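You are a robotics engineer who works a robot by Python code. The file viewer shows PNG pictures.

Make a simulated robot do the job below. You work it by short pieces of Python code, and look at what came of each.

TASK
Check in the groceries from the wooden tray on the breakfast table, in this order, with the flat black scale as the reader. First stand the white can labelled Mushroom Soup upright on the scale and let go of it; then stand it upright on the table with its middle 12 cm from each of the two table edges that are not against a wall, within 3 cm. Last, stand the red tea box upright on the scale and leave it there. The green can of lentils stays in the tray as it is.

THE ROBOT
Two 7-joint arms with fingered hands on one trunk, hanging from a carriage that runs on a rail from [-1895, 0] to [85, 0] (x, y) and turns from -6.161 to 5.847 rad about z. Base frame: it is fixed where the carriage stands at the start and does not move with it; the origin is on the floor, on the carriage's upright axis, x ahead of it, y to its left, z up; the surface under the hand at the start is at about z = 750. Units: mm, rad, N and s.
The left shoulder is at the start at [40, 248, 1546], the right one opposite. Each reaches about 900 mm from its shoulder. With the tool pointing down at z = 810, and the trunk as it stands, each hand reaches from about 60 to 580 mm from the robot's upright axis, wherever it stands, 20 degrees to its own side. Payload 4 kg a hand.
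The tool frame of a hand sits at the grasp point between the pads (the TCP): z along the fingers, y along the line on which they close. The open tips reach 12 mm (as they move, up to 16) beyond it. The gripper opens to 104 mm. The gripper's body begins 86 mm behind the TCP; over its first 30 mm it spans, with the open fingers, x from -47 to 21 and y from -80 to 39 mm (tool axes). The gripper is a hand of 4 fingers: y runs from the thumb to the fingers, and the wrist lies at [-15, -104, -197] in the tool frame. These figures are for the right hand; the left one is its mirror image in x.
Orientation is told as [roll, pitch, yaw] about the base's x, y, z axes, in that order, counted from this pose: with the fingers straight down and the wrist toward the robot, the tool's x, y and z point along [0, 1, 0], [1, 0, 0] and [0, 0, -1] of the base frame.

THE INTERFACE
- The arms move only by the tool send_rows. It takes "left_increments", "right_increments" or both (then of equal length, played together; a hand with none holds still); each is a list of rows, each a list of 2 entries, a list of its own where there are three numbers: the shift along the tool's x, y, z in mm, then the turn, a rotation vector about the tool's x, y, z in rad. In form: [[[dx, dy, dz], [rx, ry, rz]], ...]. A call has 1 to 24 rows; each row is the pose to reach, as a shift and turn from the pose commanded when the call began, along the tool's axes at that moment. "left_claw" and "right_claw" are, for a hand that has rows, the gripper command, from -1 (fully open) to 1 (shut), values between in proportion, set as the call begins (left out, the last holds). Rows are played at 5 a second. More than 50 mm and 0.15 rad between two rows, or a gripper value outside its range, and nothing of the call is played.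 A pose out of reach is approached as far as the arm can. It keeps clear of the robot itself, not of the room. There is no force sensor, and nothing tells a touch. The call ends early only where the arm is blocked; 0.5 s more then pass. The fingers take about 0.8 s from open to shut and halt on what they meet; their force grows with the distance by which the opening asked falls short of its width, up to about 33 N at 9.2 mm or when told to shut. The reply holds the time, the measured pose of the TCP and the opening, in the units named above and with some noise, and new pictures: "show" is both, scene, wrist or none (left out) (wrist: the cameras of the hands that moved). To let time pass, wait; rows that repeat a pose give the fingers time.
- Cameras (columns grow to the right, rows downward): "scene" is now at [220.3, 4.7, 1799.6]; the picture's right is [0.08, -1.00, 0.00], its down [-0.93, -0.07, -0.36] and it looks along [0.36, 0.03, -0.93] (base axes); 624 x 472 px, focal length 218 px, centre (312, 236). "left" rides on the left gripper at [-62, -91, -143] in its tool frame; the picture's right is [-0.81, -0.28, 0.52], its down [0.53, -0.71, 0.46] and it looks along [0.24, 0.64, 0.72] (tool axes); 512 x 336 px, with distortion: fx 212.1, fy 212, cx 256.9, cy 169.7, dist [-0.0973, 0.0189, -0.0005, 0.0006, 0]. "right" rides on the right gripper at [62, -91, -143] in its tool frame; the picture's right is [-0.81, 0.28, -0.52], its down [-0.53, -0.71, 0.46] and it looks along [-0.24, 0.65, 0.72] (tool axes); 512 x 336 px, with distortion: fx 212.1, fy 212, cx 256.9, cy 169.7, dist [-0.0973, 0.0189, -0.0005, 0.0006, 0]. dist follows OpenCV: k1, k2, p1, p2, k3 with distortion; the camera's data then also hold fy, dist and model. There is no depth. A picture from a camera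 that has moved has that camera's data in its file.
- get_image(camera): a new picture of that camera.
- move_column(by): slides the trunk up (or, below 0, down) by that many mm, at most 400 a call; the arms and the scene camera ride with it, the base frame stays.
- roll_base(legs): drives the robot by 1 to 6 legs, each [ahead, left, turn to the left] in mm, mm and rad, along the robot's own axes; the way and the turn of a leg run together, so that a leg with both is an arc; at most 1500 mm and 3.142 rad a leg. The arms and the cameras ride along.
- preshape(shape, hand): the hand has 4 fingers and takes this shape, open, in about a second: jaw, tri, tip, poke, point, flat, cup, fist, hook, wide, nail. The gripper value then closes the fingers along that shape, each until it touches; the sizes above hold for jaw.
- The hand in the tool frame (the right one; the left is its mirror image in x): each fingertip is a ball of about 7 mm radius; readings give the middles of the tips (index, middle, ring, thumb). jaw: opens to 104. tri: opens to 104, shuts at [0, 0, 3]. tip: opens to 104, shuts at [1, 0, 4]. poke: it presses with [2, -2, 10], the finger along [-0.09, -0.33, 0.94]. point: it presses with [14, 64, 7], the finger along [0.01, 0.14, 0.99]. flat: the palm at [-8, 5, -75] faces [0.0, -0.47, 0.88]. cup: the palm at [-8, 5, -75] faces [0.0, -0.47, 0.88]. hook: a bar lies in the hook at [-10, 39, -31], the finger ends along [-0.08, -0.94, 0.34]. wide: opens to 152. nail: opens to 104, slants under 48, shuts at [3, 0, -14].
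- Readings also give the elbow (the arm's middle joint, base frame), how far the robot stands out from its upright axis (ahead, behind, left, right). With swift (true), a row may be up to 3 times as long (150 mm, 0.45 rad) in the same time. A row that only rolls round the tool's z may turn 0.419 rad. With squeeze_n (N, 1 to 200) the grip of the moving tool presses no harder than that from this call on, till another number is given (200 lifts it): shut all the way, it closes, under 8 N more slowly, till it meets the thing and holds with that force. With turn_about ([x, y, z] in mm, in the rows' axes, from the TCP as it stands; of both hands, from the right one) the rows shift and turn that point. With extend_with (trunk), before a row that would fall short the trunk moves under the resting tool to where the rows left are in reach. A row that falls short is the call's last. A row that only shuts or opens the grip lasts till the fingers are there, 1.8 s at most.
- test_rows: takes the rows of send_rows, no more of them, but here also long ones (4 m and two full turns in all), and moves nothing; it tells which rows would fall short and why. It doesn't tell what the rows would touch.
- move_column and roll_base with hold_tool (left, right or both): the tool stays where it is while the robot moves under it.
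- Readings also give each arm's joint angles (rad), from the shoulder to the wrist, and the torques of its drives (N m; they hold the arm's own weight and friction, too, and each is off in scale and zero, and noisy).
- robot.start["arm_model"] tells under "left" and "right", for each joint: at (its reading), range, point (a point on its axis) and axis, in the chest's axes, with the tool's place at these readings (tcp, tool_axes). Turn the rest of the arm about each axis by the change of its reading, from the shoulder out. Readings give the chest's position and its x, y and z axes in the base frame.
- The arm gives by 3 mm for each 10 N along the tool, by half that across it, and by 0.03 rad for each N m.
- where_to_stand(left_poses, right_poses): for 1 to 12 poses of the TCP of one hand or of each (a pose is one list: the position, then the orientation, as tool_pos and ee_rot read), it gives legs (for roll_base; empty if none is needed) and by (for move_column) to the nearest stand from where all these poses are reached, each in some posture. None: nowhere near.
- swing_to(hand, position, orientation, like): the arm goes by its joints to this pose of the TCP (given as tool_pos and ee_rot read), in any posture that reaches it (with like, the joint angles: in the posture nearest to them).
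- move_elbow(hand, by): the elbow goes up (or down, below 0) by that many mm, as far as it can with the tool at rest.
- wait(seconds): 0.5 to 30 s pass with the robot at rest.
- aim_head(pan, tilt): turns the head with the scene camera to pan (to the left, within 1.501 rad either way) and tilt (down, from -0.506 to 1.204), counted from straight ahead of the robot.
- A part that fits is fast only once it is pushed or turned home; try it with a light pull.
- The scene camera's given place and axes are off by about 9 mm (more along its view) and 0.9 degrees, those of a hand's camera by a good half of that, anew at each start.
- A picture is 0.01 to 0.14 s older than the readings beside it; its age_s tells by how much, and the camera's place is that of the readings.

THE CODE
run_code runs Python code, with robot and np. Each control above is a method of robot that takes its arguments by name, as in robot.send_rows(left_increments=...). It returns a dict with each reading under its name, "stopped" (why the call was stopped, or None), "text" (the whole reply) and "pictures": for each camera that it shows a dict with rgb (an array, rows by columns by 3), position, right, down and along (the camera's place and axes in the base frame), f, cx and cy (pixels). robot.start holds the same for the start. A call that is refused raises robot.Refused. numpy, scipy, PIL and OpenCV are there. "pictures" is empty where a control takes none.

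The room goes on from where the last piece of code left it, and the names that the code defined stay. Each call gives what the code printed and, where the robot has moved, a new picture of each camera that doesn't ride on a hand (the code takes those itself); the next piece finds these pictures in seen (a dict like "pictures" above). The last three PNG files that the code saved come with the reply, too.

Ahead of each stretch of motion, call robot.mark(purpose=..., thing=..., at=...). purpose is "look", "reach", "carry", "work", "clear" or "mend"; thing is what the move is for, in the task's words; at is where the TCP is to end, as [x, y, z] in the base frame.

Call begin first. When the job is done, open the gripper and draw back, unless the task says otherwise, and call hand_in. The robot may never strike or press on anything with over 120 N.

Request:
begin()

```text
The code runs in /workdir/runs/start0.
time: 0.0
left_tool_pos: [386.7, -40.9, 985.0]
left_ee_rot: [0.0, 0.0, 0.0]
left_opening: 103.5
left_shape: jaw
left_fingertips: [[-5.9, 58.3, 2.3], [11.3, 59.1, 3.9], [27.8, 60.3, 0.0], [0.1, -58.9, 2.0]]
left_joint angles: [0.243, 0.206, -1.175, 1.595, -0.309, -1.262, 1.262]
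left_joint torques: [5.3, -5.6, 1.87, 8.78, -0.9, 0.36, -0.13]
left_elbow: [129.1, 285.5, 1235.5]
right_tool_pos: [355.2, -372.6, 976.3]
right_ee_rot: [0.0, -0.001, 0.0]
right_opening: 103.5
right_shape: jaw
right_fingertips: [[6.0, 57.9, 3.3], [-11.3, 58.8, 4.4], [-27.2, 59.0, -0.2], [0.5, -60.0, 2.4]]
right_joint angles: [-0.543, 0.408, 0.117, 1.878, 0.401, -0.71, 0.03]
right_joint torques: [1.53, 5.76, 3.86, 6.48, 0.04, 0.74, 0.05]
right_elbow: [-86.7, -381.7, 1276.6]
trunk travel left (down, up): [-748.0, 15.0]
robot x, y, heading: [-1.0, 0.5, -0.005]
stands out: [463.0, 151.0, 358.0, 449.0]
chest position: [0.0, 0.2, 1547.0]
chest axes: [[1.0, 0.0, 0.0], [0.0, 1.0, 0.0], [0.0, 0.0, 1.0]]
head pan, tilt: [0.077, 1.201]
at 0 s; pictures: scene
```

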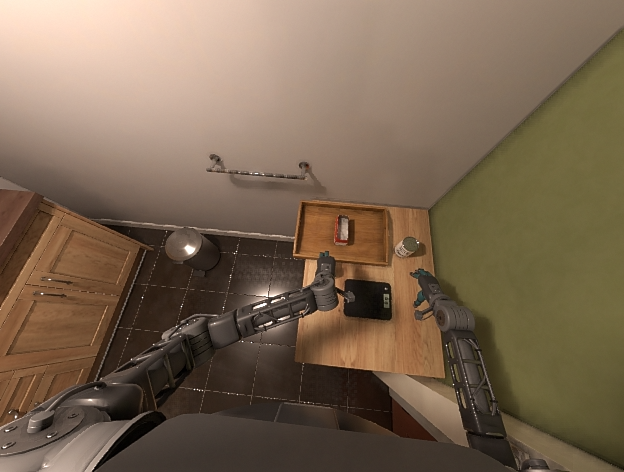

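```python
from PIL import Image
import cv2
print(robot.start.keys())
print(robot.start['arm_model'])
P={}
for c in ['scene','left','right']:
    r=robot.get_image(camera=c)
    p=r['pictures'][c]; P[c]=p
    print(c,{k:v for k,v in p.items() if k!='rgb'})
im=Image.fromarray(P['scene']['rgb']).crop((270,170,490,400)).resize((1100,1150),Image.BICUBIC); im.save('s.png')
Image.fromarray(P['left']['rgb']).resize((1280,840),Image.BICUBIC).save('l.png')
Image.fromarray(P['right']['rgb']).resize((1280,840),Image.BICUBIC).save('r.png')
```

```text
dict_keys(['stopped', 'text', 'time', 'left_tool_pos', 'left_ee_rot', 'left_opening', 'left_shape', 'left_fingertips', 'left_joint angles', 'left_joint torques', 'left_elbow', 'right_tool_pos', 'right_ee_rot', 'right_opening', 'right_shape', 'right_fingertips', 'right_joint angles', 'right_joint torques', 'right_elbow', 'trunk travel left (down, up)', 'robot x, y, heading', 'stands out', 'chest position', 'chest axes', 'head pan, tilt', 'pictures', 'arm_model'])
{'left': {'at': [0.24243, 0.20665, -1.17478, 1.59488, -0.30857, -1.26222, 1.26187], 'range': [[-1.15192, 2.96706], [-0.40143, 2.56563], [-2.56563, 2.56563], [0.03491, 2.51327], [-2.86234, 2.86234], [-2.00713, 2.00713], [-3.00197, 3.00197]], 'point': [[40.0, 176.5, 0.0], [40.0, 248.3, 0.0], [62.9, 268.2, -92.5], [129.2, 287.0, -311.1], [183.3, 190.6, -348.0], [282.3, -26.4, -364.3], [315.4, -26.4, -408.3]], 'axis': [[0.0, -1.0, 0.0], [0.9708, 0.0, 0.2401], [-0.235, -0.2051, 0.9501], [-0.8766, -0.3776, -0.2983], [-0.4142, 0.9076, 0.0682], [-0.7608, -0.3041, -0.5733], [-0.6018, -0.0001, 0.7986]], 'slides': [False, False, False, False, False, False, False], 'tcp': [386.7, -41.3, -561.6], 'tool_axes': [[-0.0001, 1.0, 0.0], [1.0, 0.0001, 0.0], [0.0, 0.0, -1.0]]}, 'right': {'at': [-0.5421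, 0.40928, 0.11659, 1.8778, 0.40073, -0.71, 0.03019], 'range': [[-1.15192, 2.96706], [-0.40143, 2.56563], [-2.56563, 2.56563], [0.03491, 2.51327], [-2.86234, 2.86234], [-2.00713, 2.00713], [-3.00197, 3.00197]], 'point': [[40.0, -176.5, 0.0], [40.0, -248.3, 0.0], [-6.1, -287.0, -76.5], [-86.7, -380.7, -269.5], [17.4, -391.2, -321.0], [250.9, -386.8, -371.9], [284.0, -386.9, -415.9]], 'axis': [[0.0, -1.0, 0.0], [-0.8566, 0.0, 0.516], [-0.4734, -0.3979, -0.7859], [0.1043, -0.9112, 0.3985], [0.9768, 0.0185, -0.2133], [0.0231, -0.9996, 0.019], [0.602, -0.0013, -0.7985]], 'slides': [False, False, False, False, False, False, False], 'tcp': [355.4, -372.1, -569.2], 'tool_axes': [[0.0011, 1.0, -0.0008], [1.0, -0.0011, 0.0003], [0.0003, -0.0008, -1.0]]}}
scene {'position': array([ 220.3,    4.7, 1799.6]), 'right': array([ 0.0773, -0.997 ,  0.    ]), 'down': array([-0.9292, -0.0721, -0.3624]), 'along': array([ 0.3613,  0.028 , -0.932 ]), 'f': 218.1, 'cx': 312.0, 'cy': 236.0, 'age_s': 0.119}
left {'position': array([ 296.8, -102.6, 1129. ]), 'right': array([-0.2741, -0.8105, -0.5177]), 'down': array([-0.7139,  0.5322, -0.455 ]), 'along': array([ 0.6443,  0.2448, -0.7245]), 'f': 212.1, 'cx': 256.9, 'cy': 169.7, 'fy': 212.0, 'dist': array([-0.0973,  0.0189, -0.0005,  0.0006,  0.    ]), 'model': 'radial', 'age_s': 0.108}
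right {'position': array([ 264.7, -311.2, 1121.6]), 'right': array([ 0.2744, -0.8101,  0.5181]), 'down': array([-0.7143, -0.5324, -0.4541]), 'along': array([ 0.6437, -0.2454, -0.7249]), 'f': 212.1, 'cx': 256.9, 'cy': 169.7, 'fy': 212.0, 'dist': array([-0.0973,  0.0189, -0.0005,  0.0006,  0.    ]), 'model': 'radial', 'age_s': 0.117}
at 0 s; pictures: s.png, l.png, r.png
```

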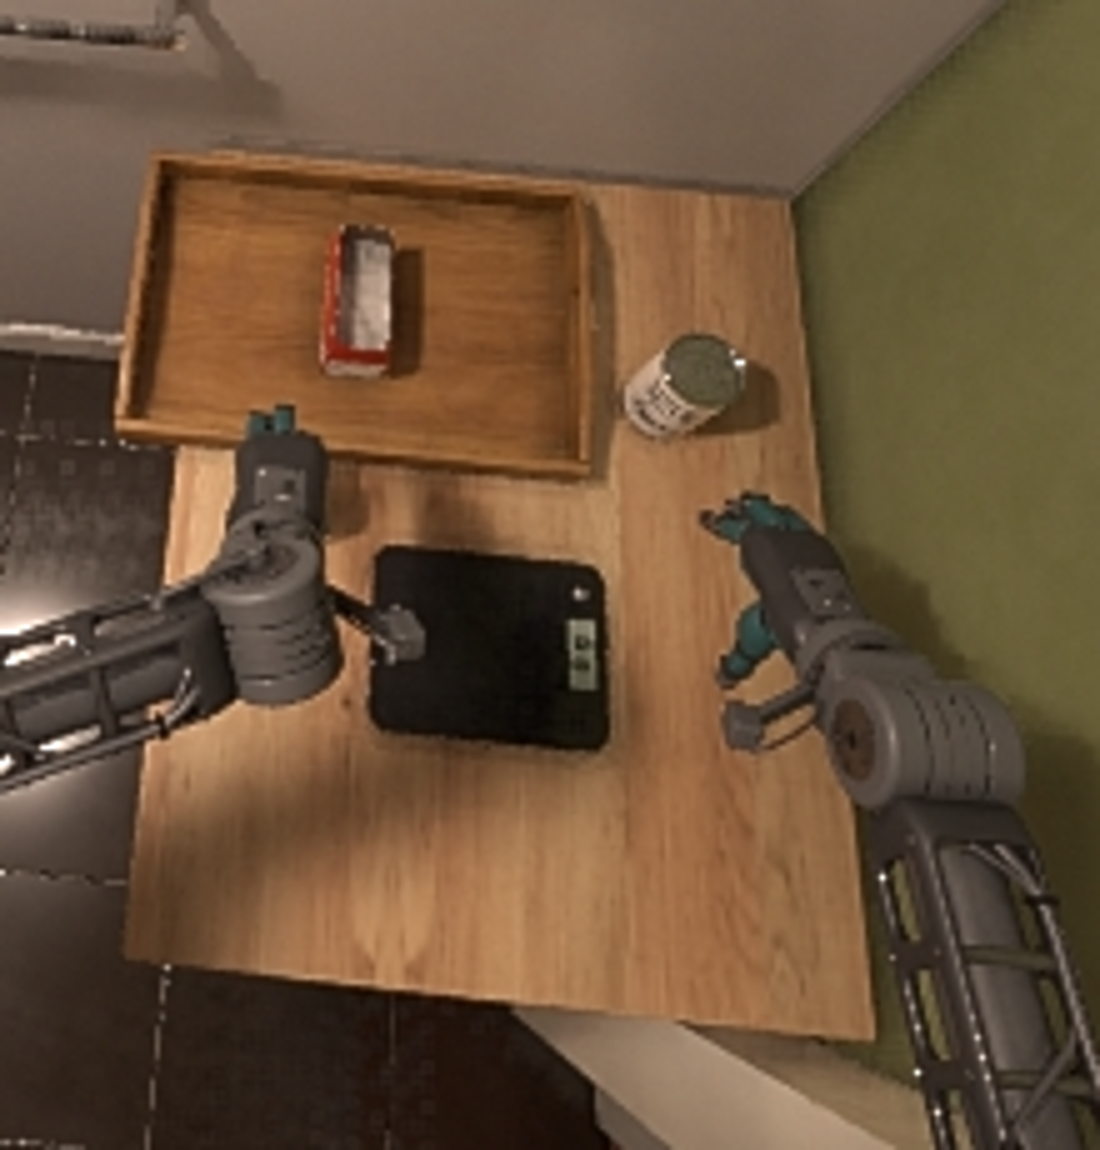

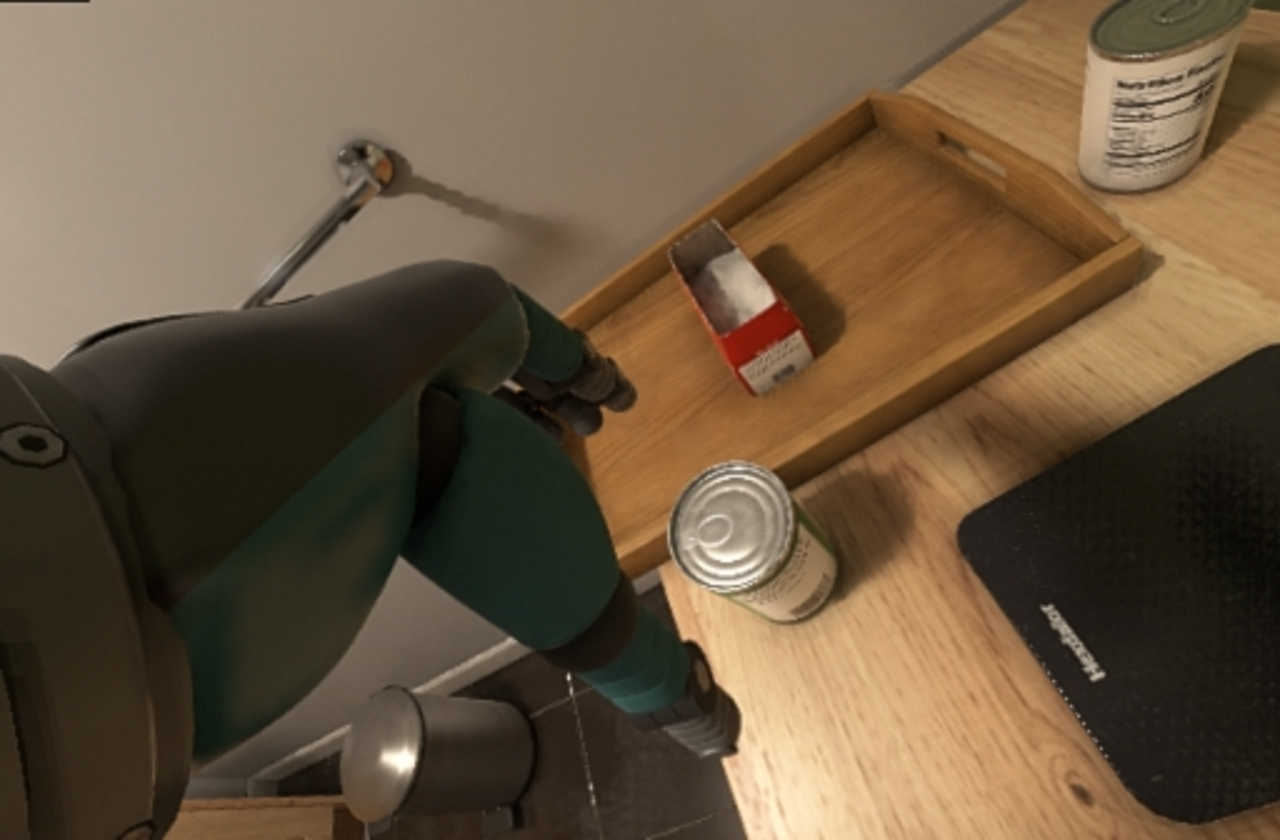

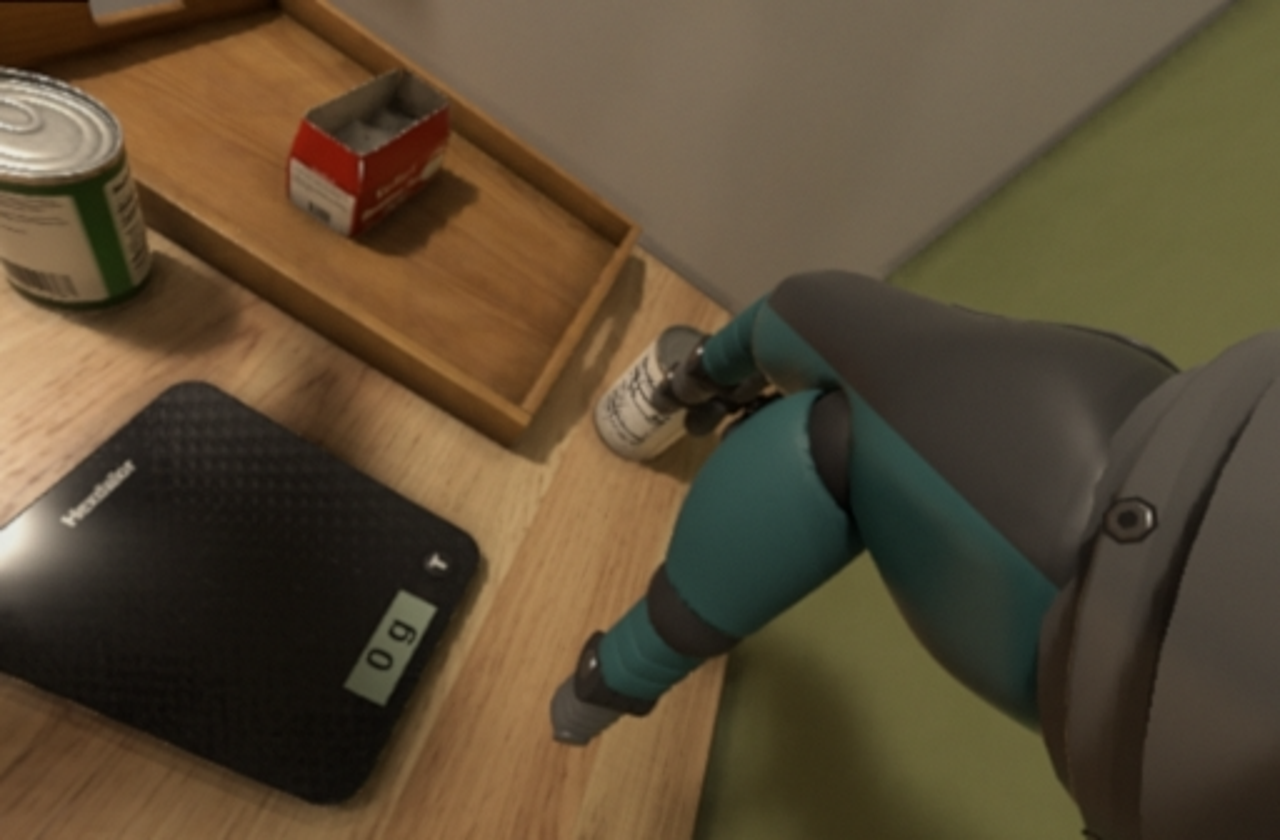

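```python
from scipy.spatial.transform import Rotation as Rot
from scipy.optimize import least_squares
def avg(c,n=6):
    ps=[robot.get_image(camera=c)['pictures'][c] for i in range(n)]
    p=dict(ps[-1]); p['rgb']=np.mean([q['rgb'].astype(float) for q in ps],0).round().astype(np.uint8)
    for k in ['position','right','down','along']: p[k]=np.mean([q[k] for q in ps],0)
    return p
def KD(p):
    K=np.array([[p['f'],0,p['cx']],[0,p.get('fy',p['f']),p['cy']],[0,0,1.]]); D=np.array(p.get('dist',np.zeros(5)),float); return K,D
def Rc(p): return np.array([p['right'],p['down'],p['along']],float)
def ray(p,uv):
    K,D=KD(p); x=cv2.undistortPointsIter(np.array(uv,float).reshape(-1,1,2),K,D,None,None,(3,100,1e-9)).reshape(2)
    d=Rc(p).T@np.array([x[0],x[1],1]); return d/np.linalg.norm(d)
def onz(p,uv,z):
    d=ray(p,uv); o=p['position']; return o+d*(z-o[2])/d[2]
def proj(p,X):
    K,D=KD(p); X=np.array(X,float).reshape(-1,3); Xc=(X-p['position'])@Rc(p).T
    return cv2.projectPoints(Xc,np.zeros(3),np.zeros(3),K,D)[0].reshape(-1,2)
def tri(obs):
    A=np.zeros((3,3));b=np.zeros(3)
    for p,uv in obs:
        d=ray(p,uv);M=np.eye(3)-np.outer(d,d);A+=M;b+=M@p['position']
    X=np.linalg.solve(A,b)
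    return X,[round(float(np.linalg.norm(np.cross(X-p['position'],ray(p,uv)))),1) for p,uv in obs]
from PIL import ImageDraw
def crop(p,box,s,name=None,pts=None,grid=10,gamma=1.0,lines=None):
    a=(255*(p['rgb']/255.)**gamma).astype(np.uint8)
    im=Image.fromarray(a).crop(box).resize(((box[2]-box[0])*s,(box[3]-box[1])*s),Image.BICUBIC)
    d=ImageDraw.Draw(im)
    T=lambda u,v:((u+.5-box[0])*s,(v+.5-box[1])*s)
    if grid:
        for u in range(-(-box[0]//grid)*grid,box[2],grid):
            x,_=T(u,0); d.line([x,0,x,8],fill='yellow'); d.text((x+2,8),str(u),fill='yellow')
        for v in range(-(-box[1]//grid)*grid,box[3],grid):
            _,y=T(0,v); d.line([0,y,8,y],fill='yellow'); d.text((10,y-5),str(v),fill='yellow')
    if pts is not None:
        for u,v in pts:
            x,y=T(u,v); d.ellipse([x-1.5,y-1.5,x+1.5,y+1.5],fill='cyan')
    if name: im.save(name)
    return im
P0={c:avg(c) for c in ['scene','left','right']}
crop(P0['scene'],(285,190,455,390),6,'s.png')
crop(P0['left'],(250,0,512,336),4,'l.png',grid=20)
crop(P0['right'],(0,0,310,336),4,'r.png',grid=20)
```

```text
at 0 s; pictures: s.png, l.png, r.png
```

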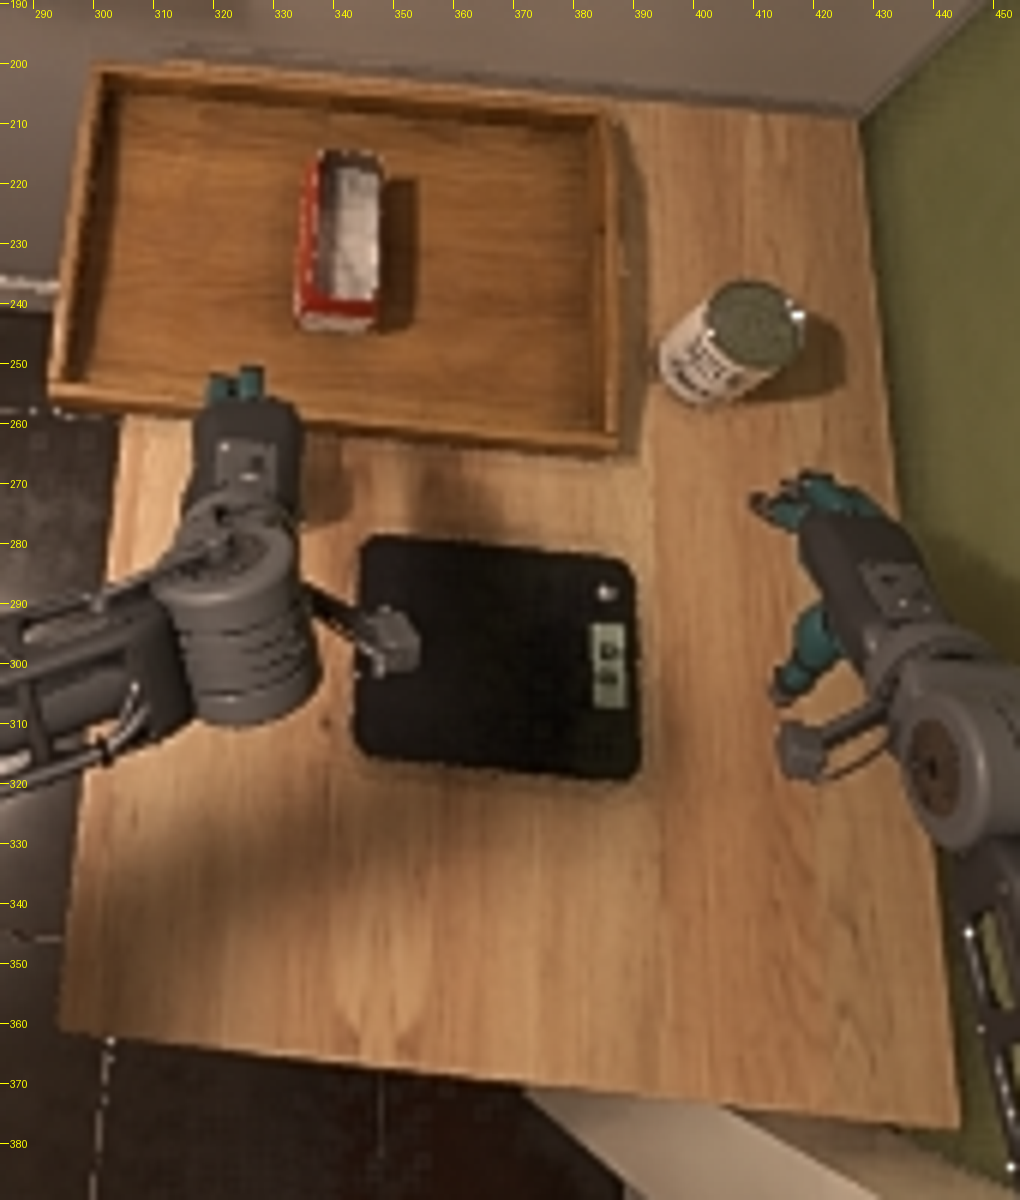

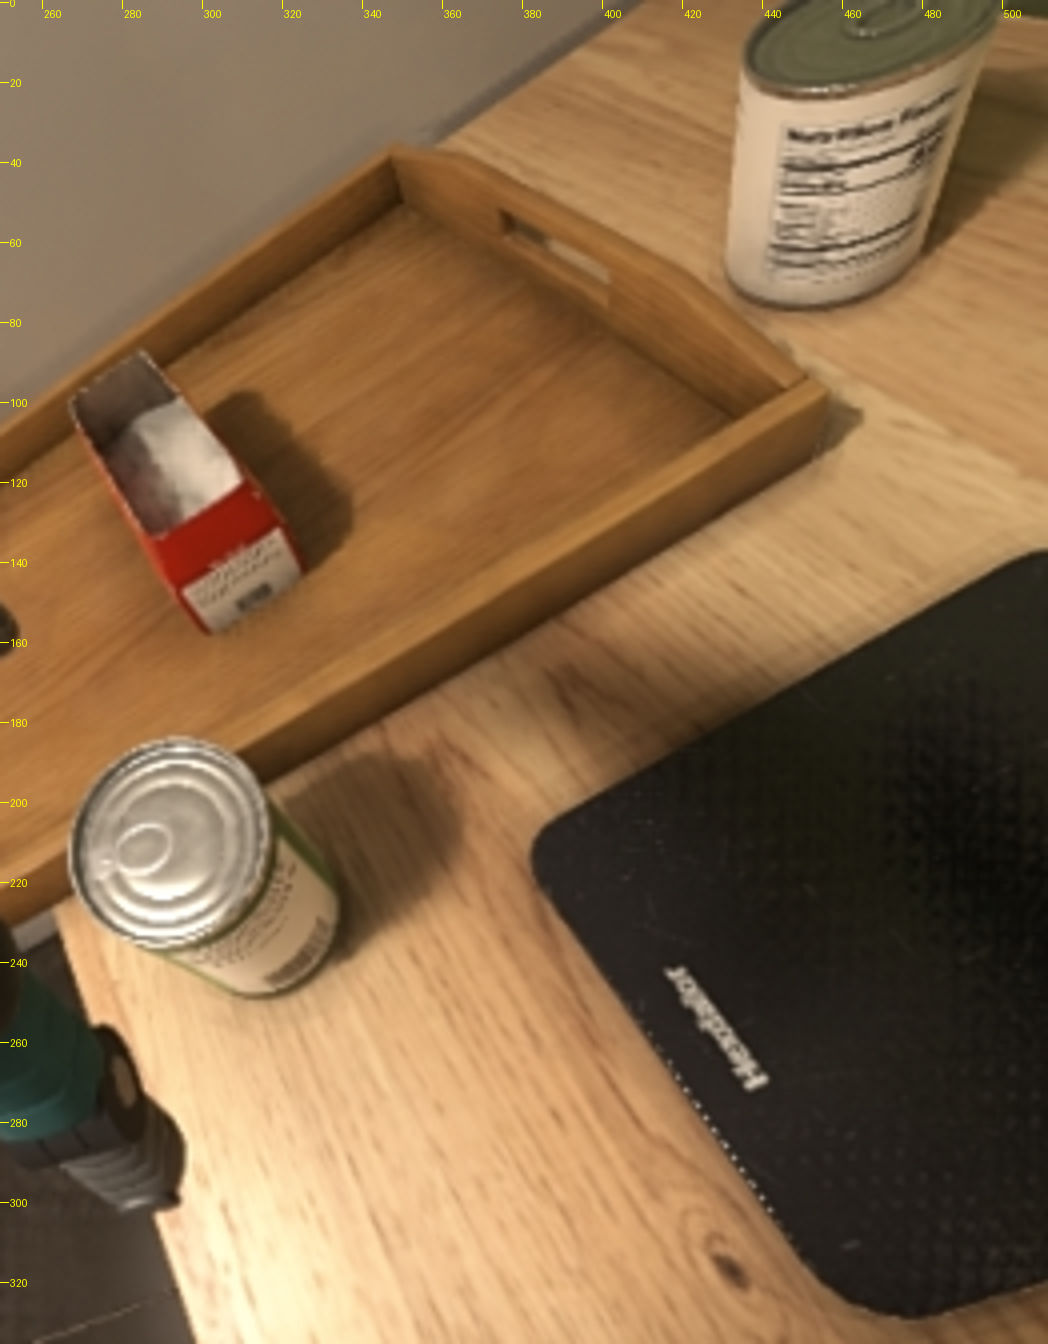

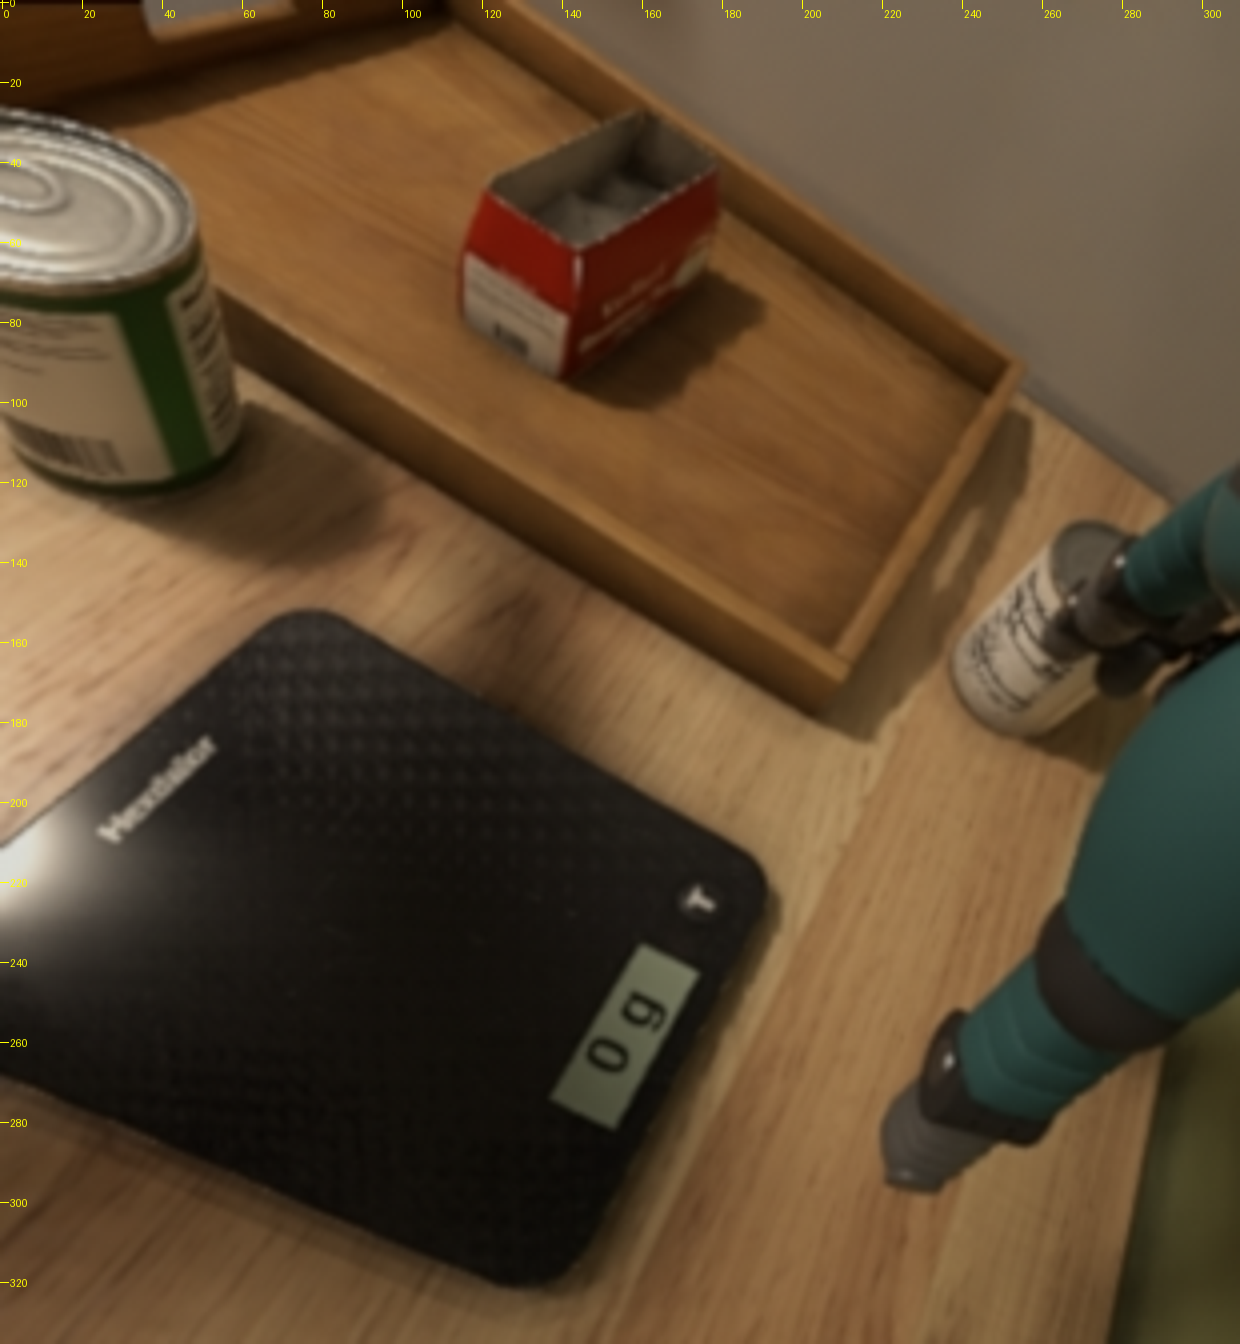

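```python
S,L,R=P0['scene'],P0['left'],P0['right']
s=lambda x,y:(S,(285+x/6-.5,190+y/6-.5)); l=lambda x,y:(L,(250+x/4-.5,y/4-.5)); r=lambda x,y:(R,(x/4-.5,y/4-.5))
np.set_printoptions(precision=1,suppress=True)
F={'box FL':[l(70,402),r(645,108),s(322,152)],'box FR':[l(143,350),r(718,168),s(382,155)],'box NR':[l(245,480),r(578,250),s(377,300)],'box NL':[l(162,537),r(487,185),s(314,292)],
'box bNR':[l(304,572),r(560,380),s(374,333)],'box bNL':[l(210,635),r(464,322),s(300,331)],
'tray NR':[l(828,392),r(850,672),s(617,440)],'tray FR':[l(393,143),r(1023,365),s(610,108)],'tray NRb':[l(820,452),r(820,720)],
'H':[l(757,1080),r(110,832)],'r':[l(675,972),r(210,742)],'T':[r(700,900),s(607,592)],'lentil top':[l(170,843),r(10,195)],'soup top':[l(872,15),s(754,323)]}
for k,o in F.items():
    print(k,tri(o), tri(o[:2])[0])
for k,o in {'NL':s(60,1030),'NR':s(960,1128),'FR':s(860,120),'Ledge':s(122,416),'Ledge2':s(86,790),'l edge':l(55,912),'l edge2':l(197,1340),'r edge':r(1163,1052),'r edge2':r(1108,1340),'l far':l(440,145),'l far2':l(620,2),'rfar':r(1030,395),'rfar2':r(1165,500)}.items(): print(k,onz(*o,750))
for k,o in {'scFL':s(361,533),'scFR':s(637,557),'scNR':s(642,782),'scNL':s(350,757)}.items(): print(k,onz(*o,770))
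```

```text
box FL (array([708.9, -85.7, 843.8]), [3.3, 4.2, 2.2]) [696.2 -89.  851.1]
box FR (array([ 710.4, -134.3,  840.9]), [4.3, 6.3, 3.1]) [ 694.7 -136.5  849.8]
box NR (array([ 584. , -133.8,  841.2]), [3.7, 3.4, 3.1]) [ 573.9 -136.3  849. ]
box NL (array([586.6, -86. , 839.8]), [6.1, 4.3, 4.3]) [570.8 -92.3 852.4]
box bNR (array([ 581.1, -139.7,  765. ]), [2.5, 5.3, 5.6]) [ 570.8 -140.4  773.6]
box bNL (array([582.8, -80.7, 758.4]), [2.4, 3.6, 3.0]) [574.7 -83.3 766.1]
tray NR (array([ 494.2, -336. ,  799. ]), [9.2, 1.6, 9.9]) [ 484.3 -336.   809.3]
tray FR (array([ 790.9, -335.7,  803.5]), [4.2, 4.3, 2.4]) [ 776.  -332.7  811.9]
tray NRb (array([ 481.9, -338.7,  770.5]), [0.3, 0.3]) [ 481.9 -338.7  770.5]
H (array([ 303. , -161.2,  778.6]), [1.6, 1.6]) [ 303.  -161.2  778.6]
r (array([ 340.9, -161.4,  777.7]), [1.6, 1.6]) [ 340.9 -161.4  777.7]
T (array([ 392.1, -335.1,  736.4]), [0.7, 0.7]) [ 392.1 -335.1  736.4]
lentil top (array([428.9, -41. , 868.7]), [1.4, 1.4]) [428.9 -41.  868.7]
soup top (array([ 569.9, -412. ,  880.4]), [7.3, 7.3]) [ 569.9 -412.   880.4]
NL [ 56.3  66.  750. ]
NR [  45.3 -556.9  750. ]
FR [ 829.3 -577.7  750. ]
Ledge [503.3  62.3 750. ]
Ledge2 [214.2  63.4 750. ]
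l edge [489.5  58.  750. ]
l edge2 [295.3  58.9 750. ]
r edge [ 426.6 -581.1  750. ]
r edge2 [ 293.1 -581.9  750. ]
l far [ 840.3 -394.8  750. ]
l far2 [ 857.5 -549.8  750. ]
rfar [ 843.  -353.2  750. ]
rfar2 [ 838.9 -489.6  750. ]
scFL [ 418.1 -134.3  770. ]
scFR [ 416.  -349.3  770. ]
scNR [ 251.4 -344.3  770. ]
scNL [ 252. -130.  770.]
at 0 s; pictures: none, as the robot has not moved
```

```python
def rect(p,z,x0,x1,y0,y1,res=1.0):
    xs=np.arange(x1,x0,-res); ys=np.arange(y1,y0,-res)
    X,Y=np.meshgrid(xs,ys,indexing='ij'); W=np.stack([X,Y,np.full_like(X,z)],-1).reshape(-1,3)
    Xc=(W-p['position'])@Rc(p).T; K,D=KD(p)
    x=Xc[:,0]/Xc[:,2]; y=Xc[:,1]/Xc[:,2]; r2=x*x+y*y
    k=1+D[0]*r2+D[1]*r2*r2; xd=x*k+2*D[2]*x*y+D[3]*(r2+2*x*x); yd=y*k+D[2]*(r2+2*y*y)+2*D[3]*x*y
    u=K[0,0]*xd+K[0,2]; v=K[1,1]*yd+K[1,2]; u[Xc[:,2]<1]=-99
    return cv2.remap(p['rgb'],u.reshape(X.shape).astype(np.float32),v.reshape(X.shape).astype(np.float32),cv2.INTER_CUBIC)
ims=[rect(p,750.,0.,900.,-620.,100.) for p in (S,L,R)]
Image.fromarray(np.hstack(ims)).save('rect.png')
crop(S,(330,340,624,472),4,'s.png',grid=20,gamma=0.7)
print(robot.where_to_stand(right_poses=[[570,-412,840,0,0,0.3],[335,-240,860,0,0,0.3],[640,-112,810,0,0,1.57],[335,-240,820,0,0,1.57]])['text'])
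```

```text
legs: [[82.2, 0.0, 0.0], [0.0, 0.0, 0.524]]
by: -200.0
at 0 s; pictures: scene, s.png
```

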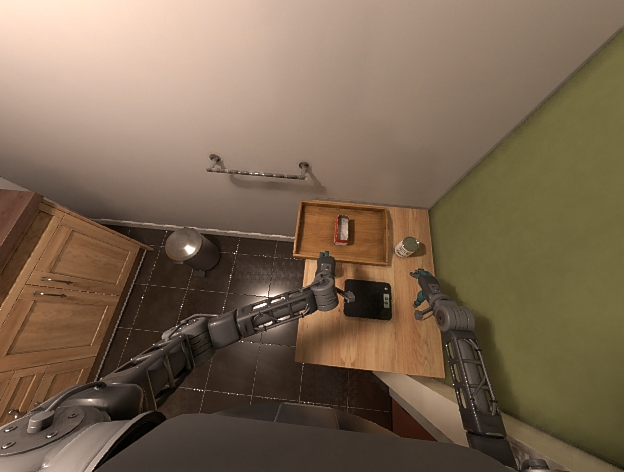

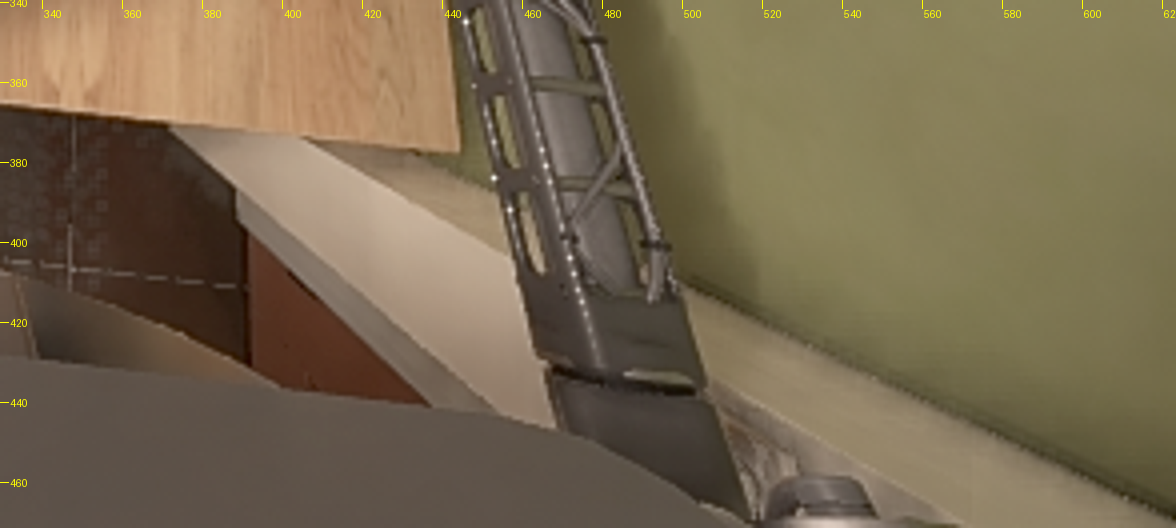

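View /workdir/runs/start0/rect.png

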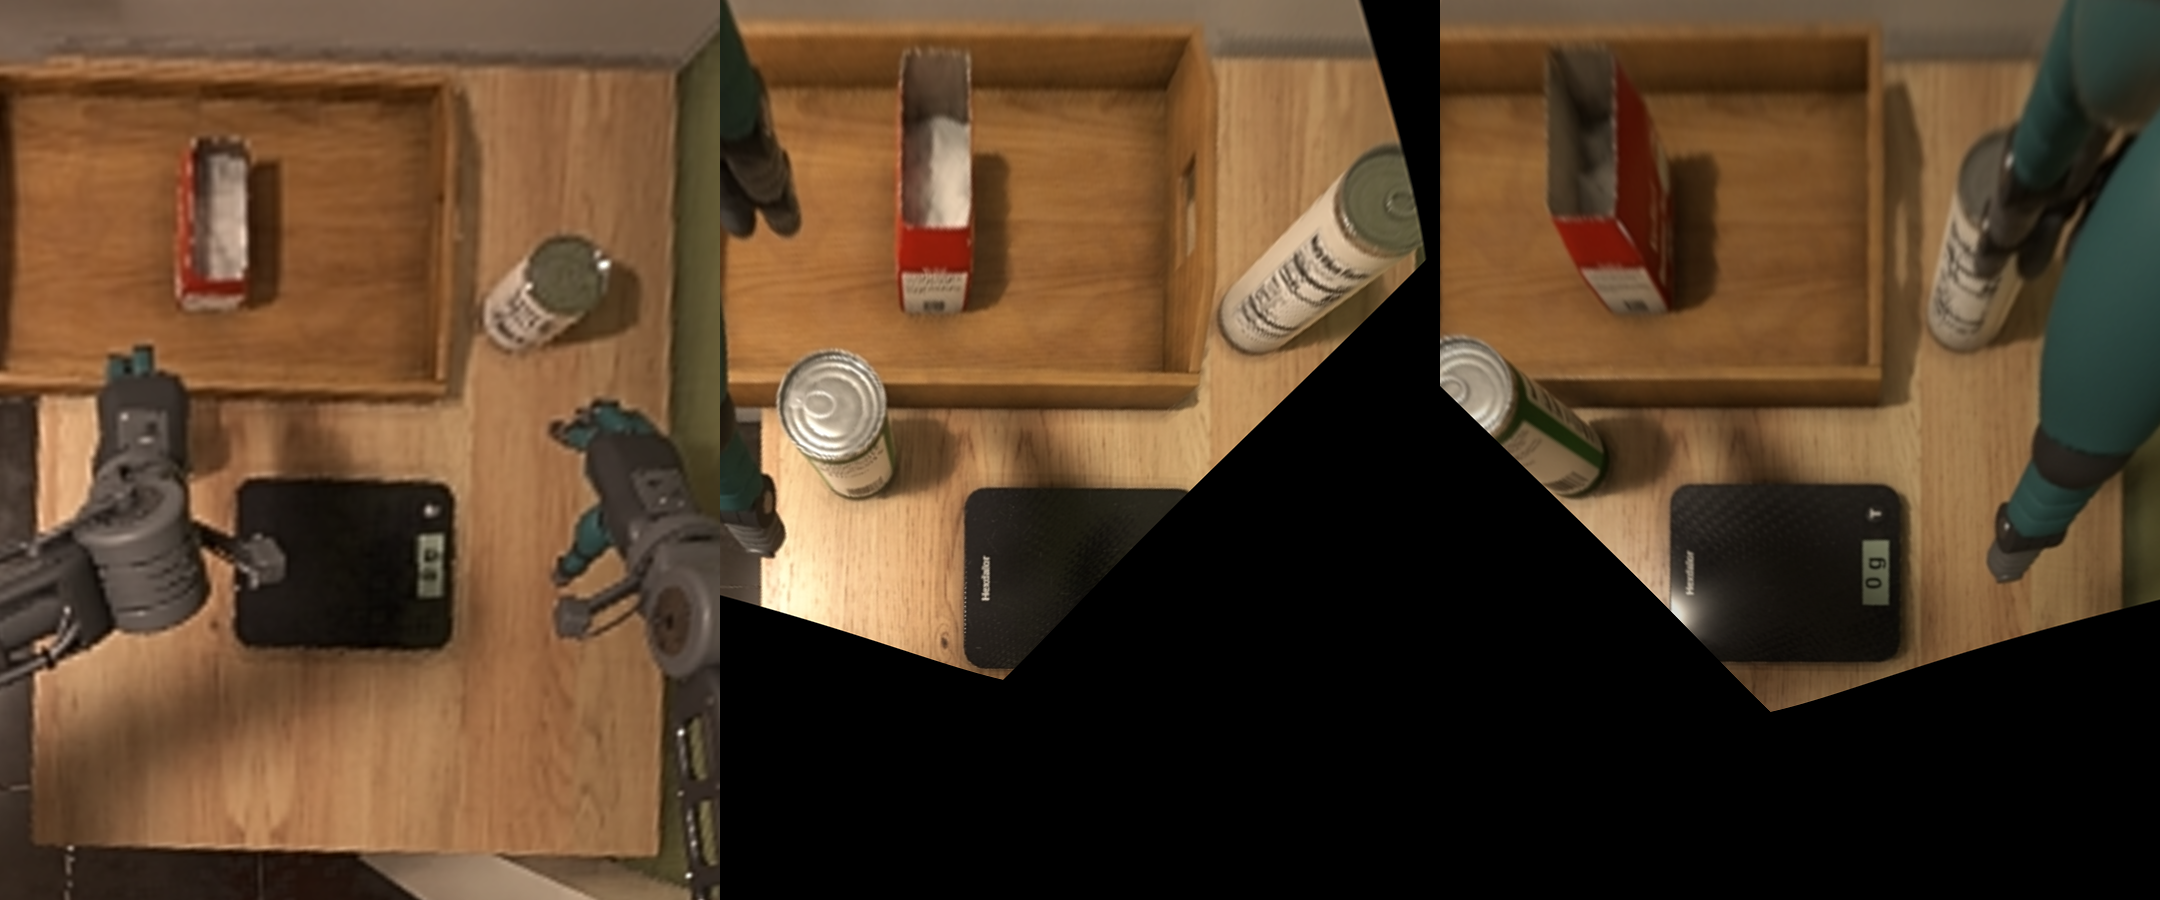

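```python
crop(L,(420,0,512,90),11,'l.png')
crop(R,(225,115,305,195),12,'r.png')
crop(S,(385,225,430,270),20,'s.png',grid=5)
```

```text
at 0 s; pictures: l.png, r.png, s.png
```

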